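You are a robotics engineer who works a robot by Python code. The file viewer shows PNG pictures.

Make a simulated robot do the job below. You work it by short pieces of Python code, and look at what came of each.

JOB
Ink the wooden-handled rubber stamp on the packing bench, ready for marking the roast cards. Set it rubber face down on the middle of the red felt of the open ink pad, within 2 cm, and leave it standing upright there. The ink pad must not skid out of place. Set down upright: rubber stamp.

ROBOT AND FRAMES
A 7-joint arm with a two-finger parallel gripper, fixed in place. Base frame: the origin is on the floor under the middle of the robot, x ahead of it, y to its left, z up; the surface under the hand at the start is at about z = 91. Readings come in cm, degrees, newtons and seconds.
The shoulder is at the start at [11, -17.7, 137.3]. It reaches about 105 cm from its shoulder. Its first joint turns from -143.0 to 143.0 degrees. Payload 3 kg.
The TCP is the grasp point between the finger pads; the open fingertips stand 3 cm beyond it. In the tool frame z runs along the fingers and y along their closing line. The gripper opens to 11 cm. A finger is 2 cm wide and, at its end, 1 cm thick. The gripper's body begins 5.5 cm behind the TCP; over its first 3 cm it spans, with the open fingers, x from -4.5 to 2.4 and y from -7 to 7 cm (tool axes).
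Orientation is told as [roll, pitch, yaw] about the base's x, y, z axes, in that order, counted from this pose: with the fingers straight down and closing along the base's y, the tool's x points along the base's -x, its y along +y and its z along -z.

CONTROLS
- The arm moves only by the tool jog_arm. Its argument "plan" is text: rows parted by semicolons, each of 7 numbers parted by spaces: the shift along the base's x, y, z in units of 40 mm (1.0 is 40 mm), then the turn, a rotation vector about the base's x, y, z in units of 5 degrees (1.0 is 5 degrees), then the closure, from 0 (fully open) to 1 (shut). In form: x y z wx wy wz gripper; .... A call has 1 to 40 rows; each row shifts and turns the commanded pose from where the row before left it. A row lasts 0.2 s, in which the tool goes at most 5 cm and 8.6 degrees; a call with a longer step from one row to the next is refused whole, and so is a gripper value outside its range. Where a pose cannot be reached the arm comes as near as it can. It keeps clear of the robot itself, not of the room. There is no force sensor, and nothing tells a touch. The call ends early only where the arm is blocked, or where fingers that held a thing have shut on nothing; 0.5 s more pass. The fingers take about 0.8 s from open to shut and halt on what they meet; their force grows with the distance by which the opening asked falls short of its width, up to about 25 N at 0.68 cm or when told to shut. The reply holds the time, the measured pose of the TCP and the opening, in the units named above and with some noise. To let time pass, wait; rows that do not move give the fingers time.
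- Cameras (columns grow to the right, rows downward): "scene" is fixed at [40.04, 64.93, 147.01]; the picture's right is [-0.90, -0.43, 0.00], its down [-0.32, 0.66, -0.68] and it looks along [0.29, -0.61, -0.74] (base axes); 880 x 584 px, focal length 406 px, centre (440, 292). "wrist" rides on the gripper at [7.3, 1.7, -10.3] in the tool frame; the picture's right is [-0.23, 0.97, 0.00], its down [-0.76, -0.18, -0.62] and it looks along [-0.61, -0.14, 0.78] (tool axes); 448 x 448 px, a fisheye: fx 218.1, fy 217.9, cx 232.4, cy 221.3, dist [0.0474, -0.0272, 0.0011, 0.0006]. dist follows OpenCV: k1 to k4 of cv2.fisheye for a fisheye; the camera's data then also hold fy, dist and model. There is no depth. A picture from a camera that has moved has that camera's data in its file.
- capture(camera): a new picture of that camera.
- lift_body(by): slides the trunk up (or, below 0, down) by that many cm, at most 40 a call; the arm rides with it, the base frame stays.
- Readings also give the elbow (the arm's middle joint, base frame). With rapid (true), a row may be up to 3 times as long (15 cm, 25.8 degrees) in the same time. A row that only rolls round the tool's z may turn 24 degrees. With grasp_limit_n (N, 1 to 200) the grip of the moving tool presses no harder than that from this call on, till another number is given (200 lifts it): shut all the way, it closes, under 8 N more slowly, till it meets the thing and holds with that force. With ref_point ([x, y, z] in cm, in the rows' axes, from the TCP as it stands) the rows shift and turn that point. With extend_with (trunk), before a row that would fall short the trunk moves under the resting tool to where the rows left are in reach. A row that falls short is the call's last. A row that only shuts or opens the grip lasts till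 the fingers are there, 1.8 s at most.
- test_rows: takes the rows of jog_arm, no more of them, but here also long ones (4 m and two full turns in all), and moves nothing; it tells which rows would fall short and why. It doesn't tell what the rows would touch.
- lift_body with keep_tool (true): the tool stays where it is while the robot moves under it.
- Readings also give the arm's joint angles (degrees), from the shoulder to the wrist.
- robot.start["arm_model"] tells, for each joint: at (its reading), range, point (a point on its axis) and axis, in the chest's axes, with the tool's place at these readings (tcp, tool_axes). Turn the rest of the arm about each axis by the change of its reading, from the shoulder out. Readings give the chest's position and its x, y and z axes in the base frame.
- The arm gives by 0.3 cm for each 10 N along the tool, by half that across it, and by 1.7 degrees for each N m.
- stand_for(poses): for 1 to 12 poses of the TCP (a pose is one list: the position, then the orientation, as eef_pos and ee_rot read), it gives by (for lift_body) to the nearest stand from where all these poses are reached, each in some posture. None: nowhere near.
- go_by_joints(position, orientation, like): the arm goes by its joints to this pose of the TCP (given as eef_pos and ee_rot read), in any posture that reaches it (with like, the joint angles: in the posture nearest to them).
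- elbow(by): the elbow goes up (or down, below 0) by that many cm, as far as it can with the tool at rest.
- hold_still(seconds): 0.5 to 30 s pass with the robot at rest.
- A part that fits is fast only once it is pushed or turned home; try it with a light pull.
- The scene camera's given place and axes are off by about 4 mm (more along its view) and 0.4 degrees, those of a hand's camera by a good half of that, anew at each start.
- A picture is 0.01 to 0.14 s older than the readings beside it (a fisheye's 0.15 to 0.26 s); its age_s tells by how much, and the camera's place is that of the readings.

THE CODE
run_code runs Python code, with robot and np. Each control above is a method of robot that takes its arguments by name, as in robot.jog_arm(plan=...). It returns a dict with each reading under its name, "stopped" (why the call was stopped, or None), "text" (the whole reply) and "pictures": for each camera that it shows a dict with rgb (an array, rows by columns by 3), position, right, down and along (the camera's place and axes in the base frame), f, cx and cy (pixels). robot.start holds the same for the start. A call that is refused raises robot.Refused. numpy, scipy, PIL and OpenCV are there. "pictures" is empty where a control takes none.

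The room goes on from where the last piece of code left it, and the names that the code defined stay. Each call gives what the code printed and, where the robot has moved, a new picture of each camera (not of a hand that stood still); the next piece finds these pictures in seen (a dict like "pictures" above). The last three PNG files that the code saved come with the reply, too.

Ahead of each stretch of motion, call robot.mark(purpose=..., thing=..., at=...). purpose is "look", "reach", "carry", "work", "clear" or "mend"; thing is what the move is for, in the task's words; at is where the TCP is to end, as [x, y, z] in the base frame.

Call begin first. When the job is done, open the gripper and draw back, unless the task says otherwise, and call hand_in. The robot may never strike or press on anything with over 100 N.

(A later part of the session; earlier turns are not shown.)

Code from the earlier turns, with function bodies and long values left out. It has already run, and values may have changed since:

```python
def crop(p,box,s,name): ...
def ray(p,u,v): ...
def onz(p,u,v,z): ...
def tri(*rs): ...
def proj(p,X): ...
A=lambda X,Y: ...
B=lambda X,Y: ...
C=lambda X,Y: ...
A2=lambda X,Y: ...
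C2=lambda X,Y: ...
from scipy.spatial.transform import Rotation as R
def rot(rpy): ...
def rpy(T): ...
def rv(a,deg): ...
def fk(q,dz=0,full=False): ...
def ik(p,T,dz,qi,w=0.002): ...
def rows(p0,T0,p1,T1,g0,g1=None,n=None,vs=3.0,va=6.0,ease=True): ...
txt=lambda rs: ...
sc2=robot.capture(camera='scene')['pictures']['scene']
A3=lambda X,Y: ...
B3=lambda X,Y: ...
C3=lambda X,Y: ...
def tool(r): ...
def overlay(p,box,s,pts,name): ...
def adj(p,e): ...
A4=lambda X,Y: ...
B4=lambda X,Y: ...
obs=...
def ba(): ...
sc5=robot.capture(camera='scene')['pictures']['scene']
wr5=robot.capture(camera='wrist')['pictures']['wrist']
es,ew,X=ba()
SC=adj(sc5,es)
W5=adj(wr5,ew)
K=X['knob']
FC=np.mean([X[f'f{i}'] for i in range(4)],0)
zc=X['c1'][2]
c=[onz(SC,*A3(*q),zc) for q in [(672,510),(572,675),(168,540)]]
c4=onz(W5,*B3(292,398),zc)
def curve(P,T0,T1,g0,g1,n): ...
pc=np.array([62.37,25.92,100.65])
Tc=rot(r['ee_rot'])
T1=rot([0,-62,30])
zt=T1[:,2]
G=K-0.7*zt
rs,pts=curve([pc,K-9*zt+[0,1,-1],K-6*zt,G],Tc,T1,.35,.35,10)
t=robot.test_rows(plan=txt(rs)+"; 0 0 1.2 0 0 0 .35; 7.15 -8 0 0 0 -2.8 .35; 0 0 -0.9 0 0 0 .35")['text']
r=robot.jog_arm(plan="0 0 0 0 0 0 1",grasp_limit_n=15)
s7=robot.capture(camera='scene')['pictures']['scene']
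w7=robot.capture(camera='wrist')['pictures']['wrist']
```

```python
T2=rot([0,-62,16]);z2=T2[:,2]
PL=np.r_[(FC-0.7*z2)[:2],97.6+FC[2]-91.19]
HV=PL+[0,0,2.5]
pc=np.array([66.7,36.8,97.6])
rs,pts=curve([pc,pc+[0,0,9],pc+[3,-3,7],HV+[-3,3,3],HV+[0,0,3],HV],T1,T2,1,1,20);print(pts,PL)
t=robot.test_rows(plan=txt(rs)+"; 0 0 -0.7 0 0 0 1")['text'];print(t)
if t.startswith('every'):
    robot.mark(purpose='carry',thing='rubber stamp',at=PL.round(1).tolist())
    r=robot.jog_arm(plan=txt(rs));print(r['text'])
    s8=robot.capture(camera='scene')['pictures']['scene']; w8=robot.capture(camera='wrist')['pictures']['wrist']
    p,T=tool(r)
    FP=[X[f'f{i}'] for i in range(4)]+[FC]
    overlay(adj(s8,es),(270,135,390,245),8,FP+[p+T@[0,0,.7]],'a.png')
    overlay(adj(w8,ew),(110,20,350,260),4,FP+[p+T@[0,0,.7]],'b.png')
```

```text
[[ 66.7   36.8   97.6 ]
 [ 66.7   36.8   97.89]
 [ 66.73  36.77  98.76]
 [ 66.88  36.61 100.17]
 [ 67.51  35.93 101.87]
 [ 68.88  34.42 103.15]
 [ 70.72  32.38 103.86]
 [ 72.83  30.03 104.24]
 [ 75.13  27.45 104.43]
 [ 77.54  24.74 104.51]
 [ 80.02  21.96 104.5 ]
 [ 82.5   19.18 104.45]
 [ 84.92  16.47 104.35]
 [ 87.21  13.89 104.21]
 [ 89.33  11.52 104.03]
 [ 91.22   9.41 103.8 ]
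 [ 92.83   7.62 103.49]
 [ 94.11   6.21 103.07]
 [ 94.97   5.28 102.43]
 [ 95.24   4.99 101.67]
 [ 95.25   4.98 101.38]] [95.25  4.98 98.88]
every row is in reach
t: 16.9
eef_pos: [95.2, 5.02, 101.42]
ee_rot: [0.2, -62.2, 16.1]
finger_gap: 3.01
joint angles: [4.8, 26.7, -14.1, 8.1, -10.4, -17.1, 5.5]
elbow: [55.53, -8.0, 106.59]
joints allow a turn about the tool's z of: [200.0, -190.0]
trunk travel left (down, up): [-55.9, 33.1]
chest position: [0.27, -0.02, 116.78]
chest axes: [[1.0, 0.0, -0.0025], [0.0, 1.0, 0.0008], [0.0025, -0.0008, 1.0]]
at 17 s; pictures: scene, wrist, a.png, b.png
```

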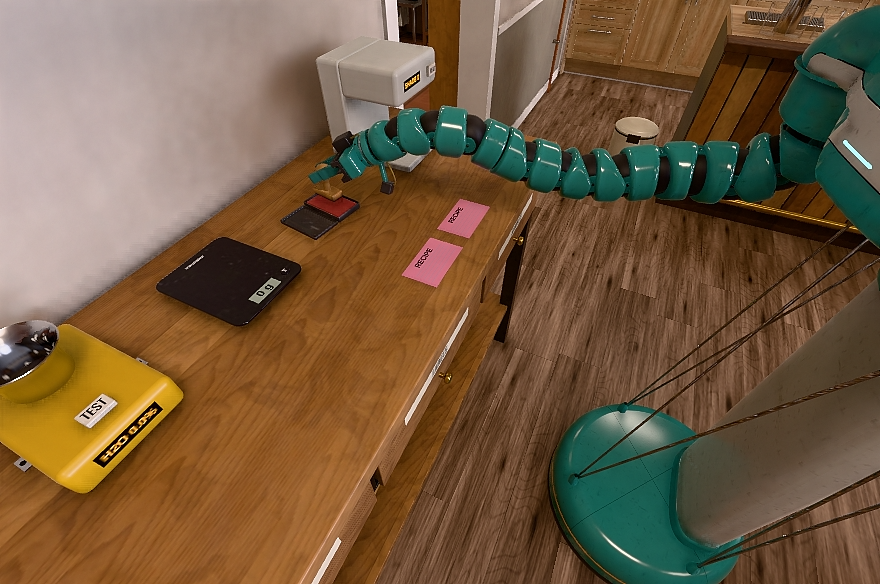

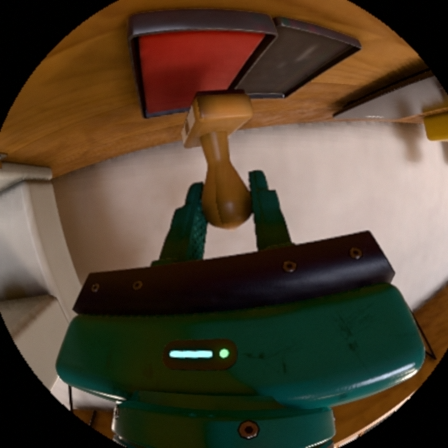

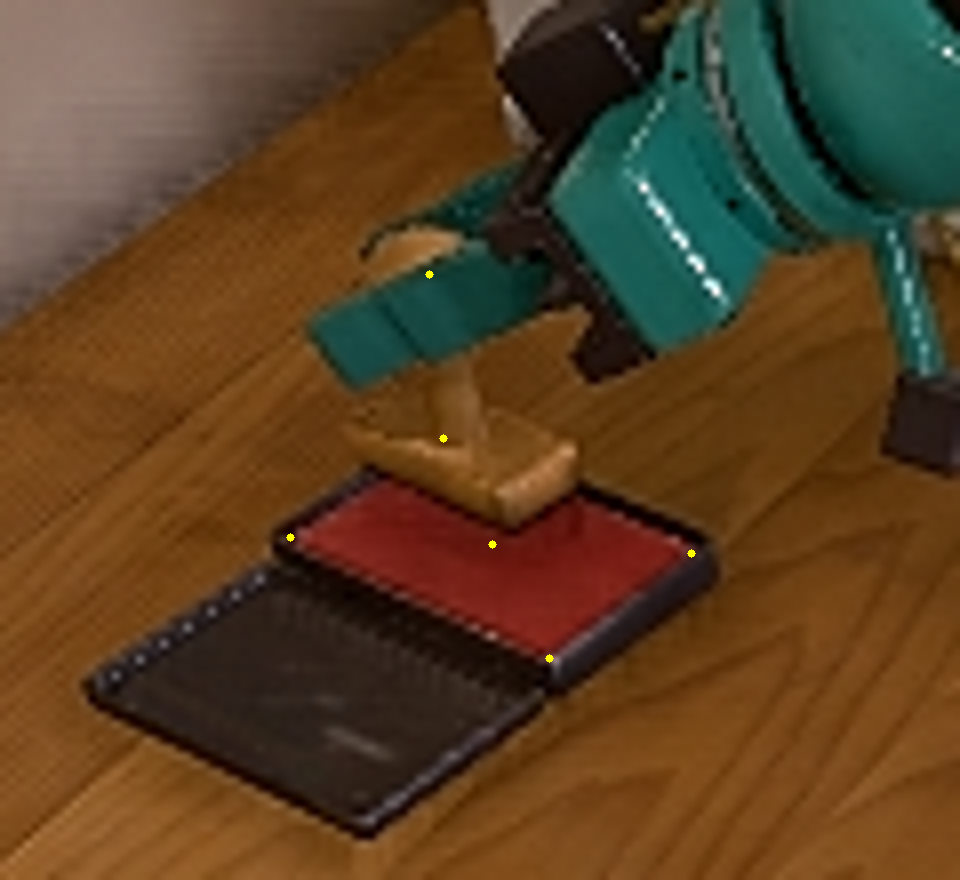

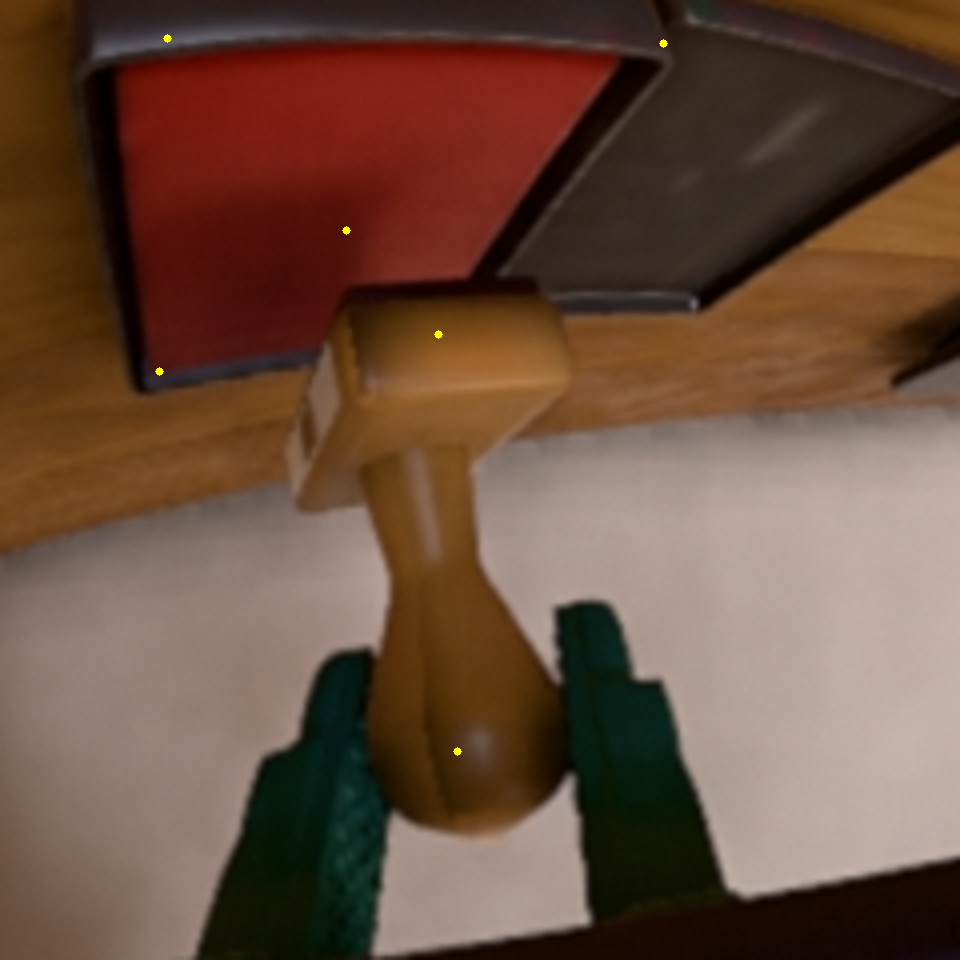

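```python
S8=adj(s8,es);W8=adj(w8,ew);W7=adj(w7,ew)
B5=lambda X,Y:(110+X/4-.5,20+Y/4-.5)
A5=lambda X,Y:(270+X/8-.5,135+Y/8-.5)
for n,a,b in [('felt far -y',(553,150),(148,373)),('rim far -y',(548,128),(138,392)),('rim near -y',(890,280),(82,68)),('rim near +y',(692,432),(667,57)),('lid far',(108,455),(697,305))]:
    print(n,tri(ray(S8,*B(*a)),ray(W8,*B5(*b))))
# felt's -y edge is seen by both cameras: intersect the planes
def linex(pa,a1,a2,pb,bs):
    o,d1=ray(pa,*a1);_,d2=ray(pa,*a2);n=np.cross(d1,d2)
    out=[]
    for b in bs:
        ob,db=ray(pb,*b);out.append(ob+db*((o-ob)@n)/(db@n))
    return np.array(out)
print(linex(S8,B(553,150),B(868,288),W8,[B5(117,72),B5(130,220),B5(147,370)]))
for z in (92.0,92.2,92.4):
    print(z,[onz(W8,*B5(*q),z) for q in [(117,72),(147,372),(622,60),(470,273),(320,352)]])
for z in (92.4,92.6):
    print('rim',z,[onz(W8,*B5(*q),z) for q in [(82,68),(138,392),(667,57),(497,272)]])
print('stamp block',tri(ray(S8,*A5(575,445)),ray(W8,*B5(358,395))),tri(ray(S8,*A5(500,492)),ray(W8,*B5(570,378))))
B6=lambda X,Y:(130+X/4-.5,60+Y/4-.5)
A6=lambda X,Y:(305+X/7-.5,290+Y/7-.5)
print('at grasp',tri(ray(S8,*A6(530,437)),ray(W7,*B6(278,235))),tri(ray(S8,*A6(474,535)),ray(W7,*B6(490,218))))
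print([onz(W7,*B6(*q),91.19) for q in [(268,128),(455,118)]])
crop(w8,(115,0,295,130),6,'a.png')
```

```text
felt far -y (array([100.67,   1.06,  92.25]), [0.07, 0.07])
rim far -y (array([100.98,   0.73,  92.53]), [0.04, 0.04])
rim near -y (array([90.5 ,  2.14, 92.37]), [0.16, 0.16])
rim near +y (array([91.22,  8.94, 92.48]), [0.2, 0.2])
lid far (array([102.91,  14.53,  91.66]), [0.0, 0.0])
[[ 91.29   2.4   92.09]
 [ 94.77   1.91  92.12]
 [100.96   0.98  92.12]]
92.0 [array([91.39,  2.39, 92.  ]), array([101.36,   0.92,  92.  ]), array([92.24,  8.77, 92.  ]), array([99.2 ,  7.81, 92.  ]), array([102.39,   4.76,  92.  ])]
92.2 [array([91.16,  2.42, 92.2 ]), array([100.88,   0.98,  92.2 ]), array([91.99,  8.63, 92.2 ]), array([98.77,  7.7 , 92.2 ]), array([101.88,   4.73,  92.2 ])]
92.4 [array([90.93,  2.45, 92.4 ]), array([100.39,   1.05,  92.4 ]), array([91.74,  8.5 , 92.4 ]), array([98.34,  7.59, 92.4 ]), array([101.37,   4.7 ,  92.4 ])]
rim 92.4 [array([90.7,  2.1, 92.4]), array([101.4 ,   0.64,  92.4 ]), array([91.63,  9.08, 92.4 ]), array([98.42,  8.13, 92.4 ])]
rim 92.6 [array([90.48,  2.14, 92.6 ]), array([100.89,   0.73,  92.6 ]), array([91.38,  8.93, 92.6 ]), array([97.99,  8.01, 92.6 ])]
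stamp block (array([92.59,  4.54, 96.39]), [0.04, 0.04]) (array([93.14,  7.27, 96.38]), [0.05, 0.05])
at grasp (array([64.26, 35.63, 92.71]), [0.01, 0.01]) (array([64.05, 38.39, 92.72]), [0.01, 0.01])
[array([64.46, 35.84, 91.19]), array([64.25, 38.33, 91.19])]
at 17 s; pictures: a.png
```

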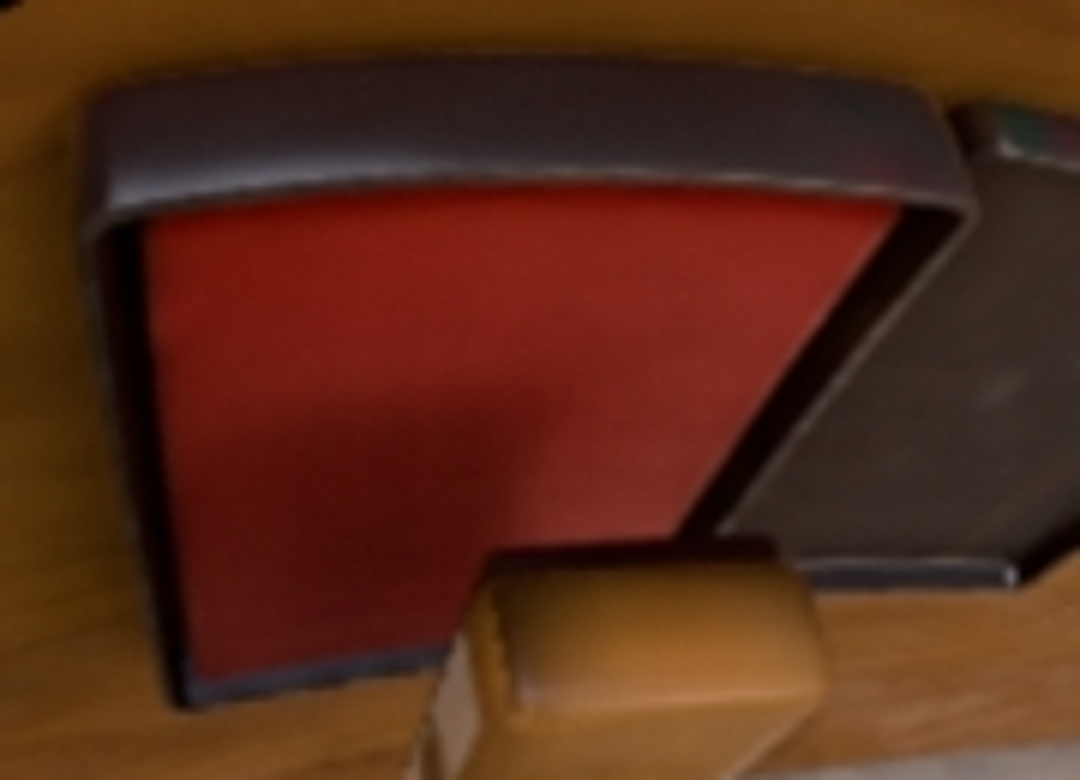

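```python
steps=np.array([[.2,-.25,-.4],[.15,-.2,-.7],[.05,-.05,-.6],[0,0,-.45],[0,0,-.3],[0,0,-.2],[0,0,-.12],[0,0,-.08]])
rs=[np.r_[s/4,0,0,0,1] for s in steps]
t=robot.test_rows(plan=txt(rs))['text'];print(t)
if t.startswith('every'):
    robot.mark(purpose='carry',thing='rubber stamp',at=(p+steps.sum(0)).round(1).tolist())
    r=robot.jog_arm(plan=txt(rs));print(r['text'])
    s9=robot.capture(camera='scene')['pictures']['scene']; w9=robot.capture(camera='wrist')['pictures']['wrist']
    crop(s9,(270,135,390,245),8,'a.png')
    crop(w9,(110,20,350,260),4,'b.png')
    crop(w9,(130,45,290,165),6,'c.png')
```

```text
every row is in reach
t: 18.6
eef_pos: [95.56, 4.45, 98.95]
ee_rot: [0.2, -62.5, 16.3]
finger_gap: 3.01
joint angles: [5.0, 26.2, -13.7, 7.4, -10.1, -15.7, 4.9]
elbow: [55.83, -8.3, 104.87]
joints allow a turn about the tool's z of: [200.0, -190.0]
trunk travel left (down, up): [-55.9, 33.1]
chest position: [0.29, -0.03, 116.76]
chest axes: [[1.0, 0.0, -0.0019], [0.0, 1.0, 0.0009], [0.0019, -0.0009, 1.0]]
at 19 s; pictures: scene, wrist, a.png, b.png, c.png
```

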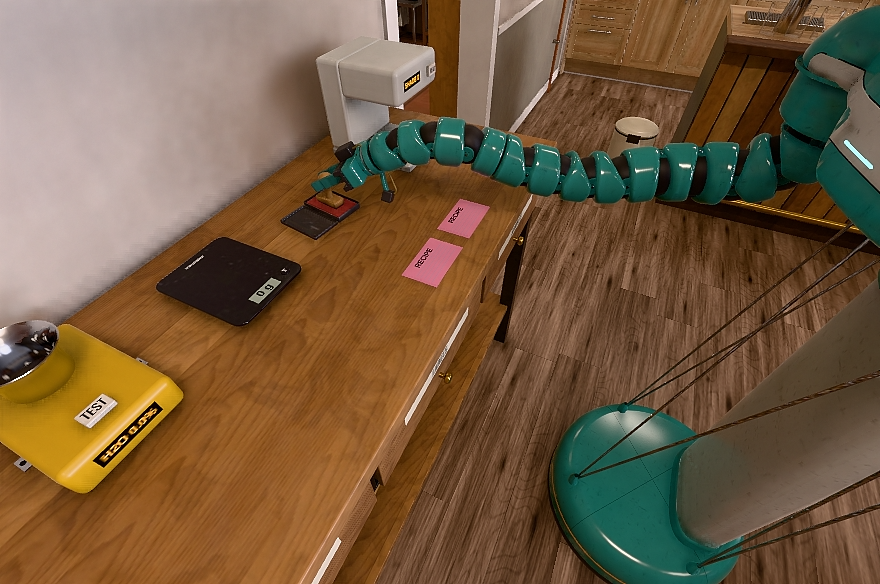

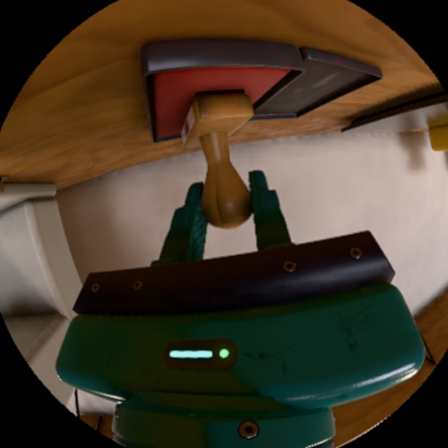

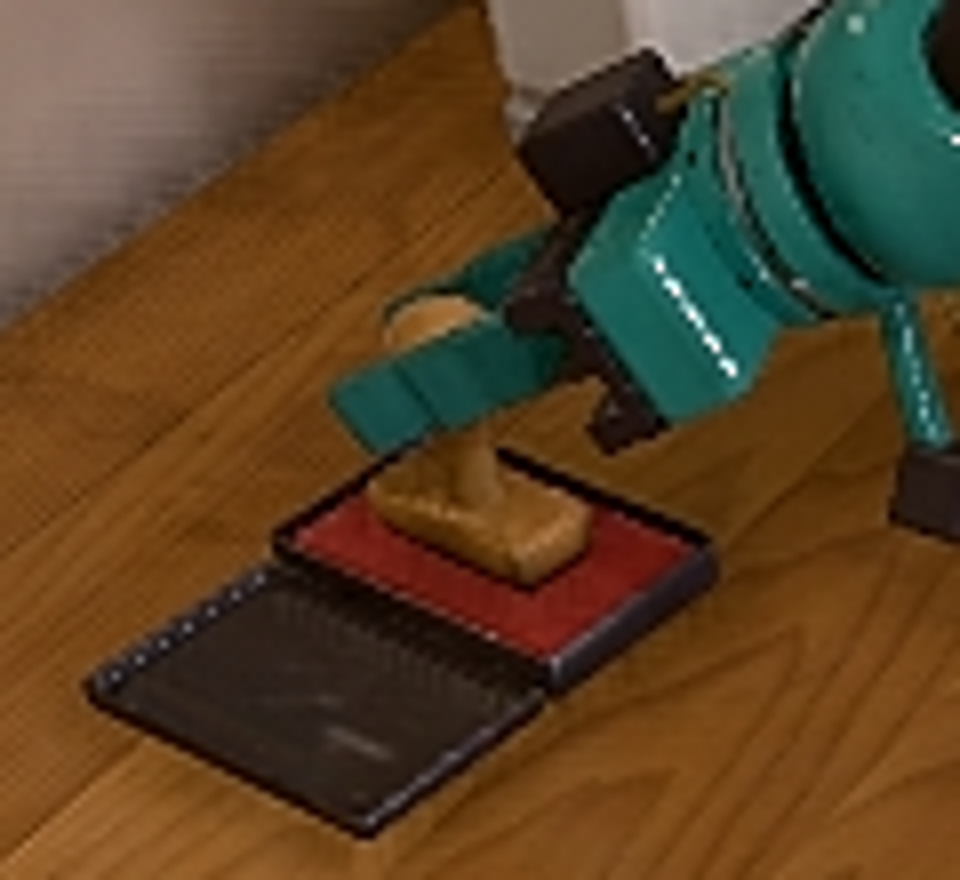

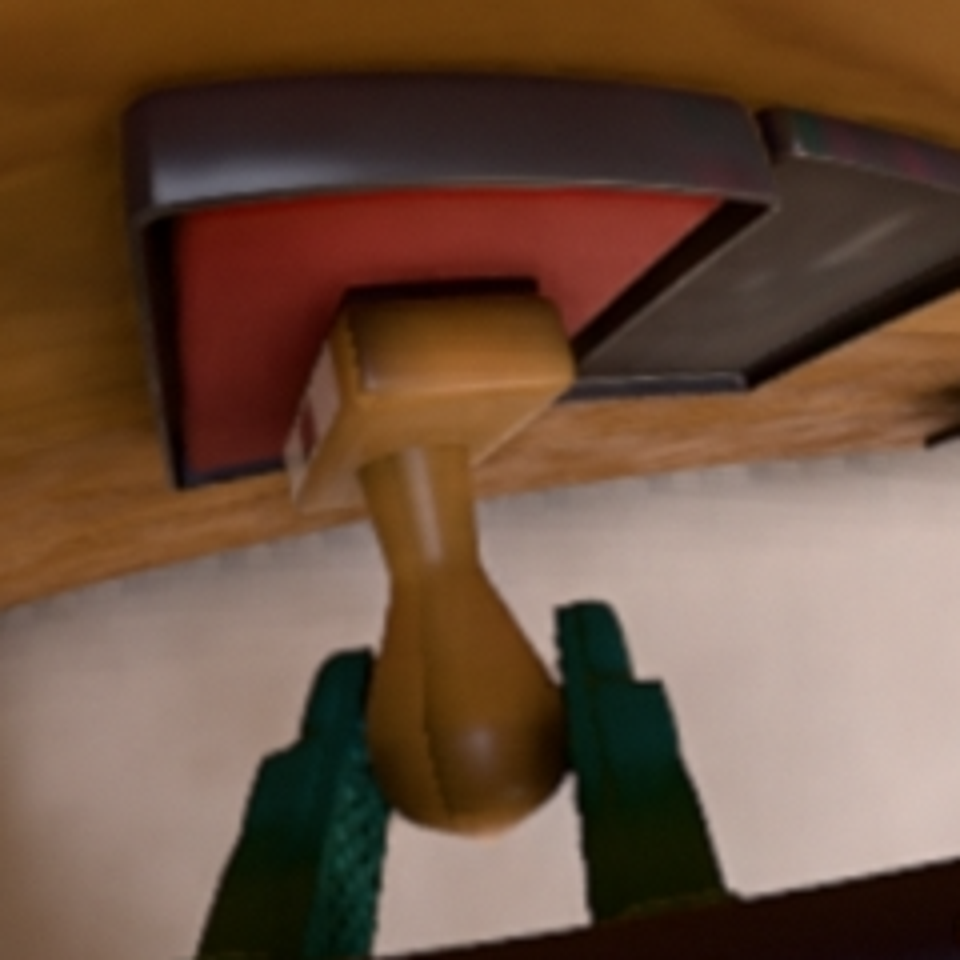

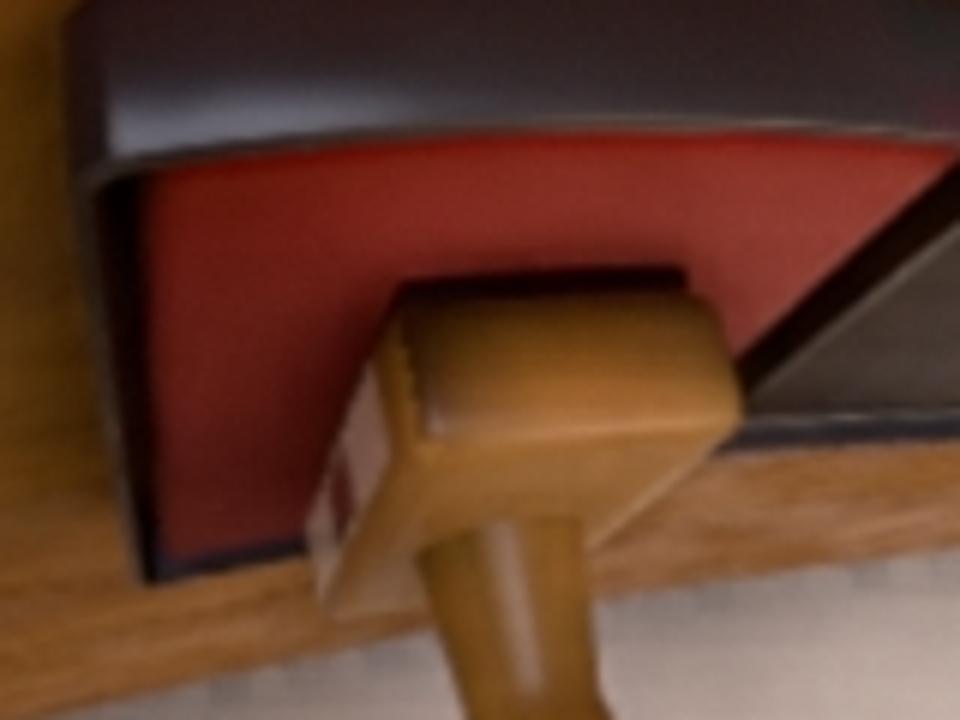

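```python
p,T=tool(r)
E=p-11*z2+[0,0,4]
rs=[np.r_[np.zeros(6),g_] for g_ in (.72,.62,.5,.38,.35,.35)]
rs2,pts=curve([p,p-4*z2+[0,0,1],E],T2,T2,.35,.2,8)
t=robot.test_rows(plan=txt(rs+rs2))['text'];print(t)
if t.startswith('every'):
    robot.mark(purpose='clear',thing='rubber stamp',at=E.round(1).tolist())
    r=robot.jog_arm(plan=txt(rs[:1]+rs[-1:]+rs2));print(r['text'])
    s10=robot.capture(camera='scene')['pictures']['scene']; w10=robot.capture(camera='wrist')['pictures']['wrist']
    ax=[[96.17,4.84,z] for z in (92.4,94,98.5)]
    overlay(adj(s10,es),(270,135,390,245),8,ax,'a.png')
    overlay(adj(w10,ew),(150,30,290,170),7,ax,'b.png')
```

```text
every row is in reach
t: 21.5
eef_pos: [86.35, 1.98, 107.88]
ee_rot: [0.4, -62.1, 15.8]
finger_gap: 8.87
joint angles: [3.7, 21.2, -17.8, 20.2, -18.2, -28.0, -5.7]
elbow: [50.55, -6.1, 103.73]
joints allow a turn about the tool's z of: [170.0, -170.0]
trunk travel left (down, up): [-55.9, 33.1]
chest position: [0.33, -0.03, 116.75]
chest axes: [[1.0, 0.0, -0.0022], [0.0, 1.0, 0.0009], [0.0022, -0.0009, 1.0]]
at 22 s; pictures: scene, wrist, a.png, b.png
```

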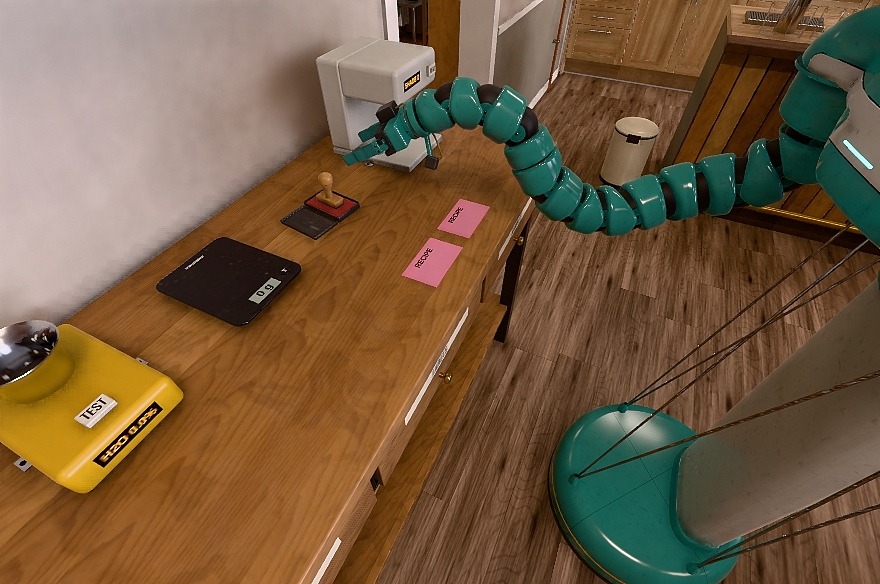

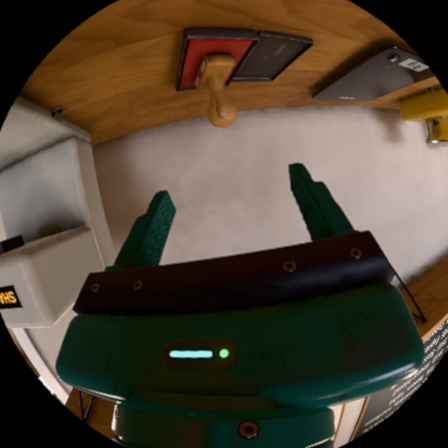

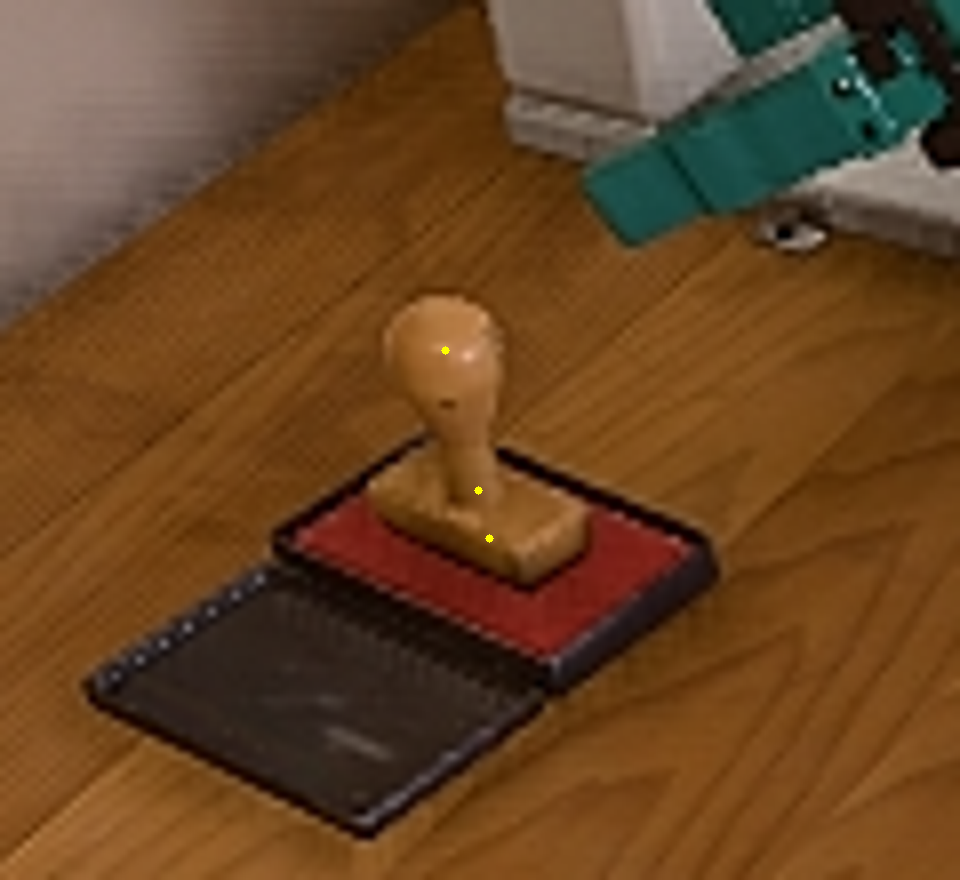

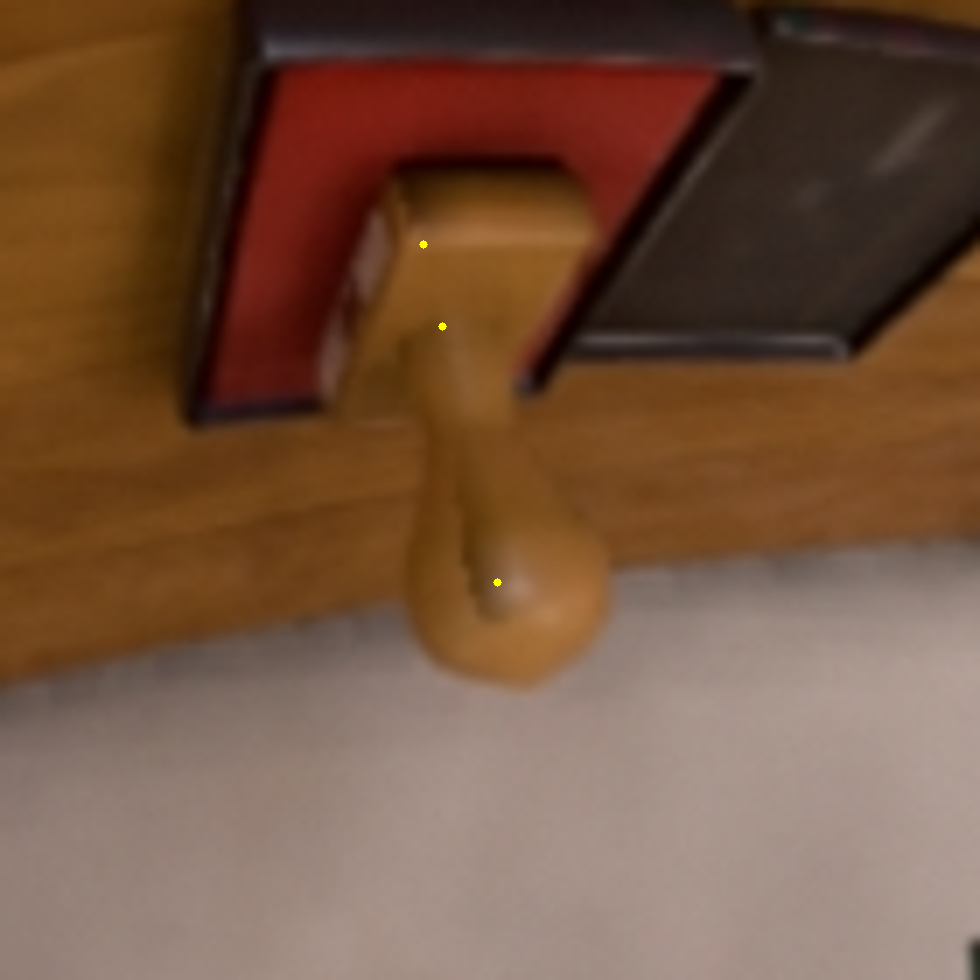

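Request:
hand_in()

```text
Handed in.
```

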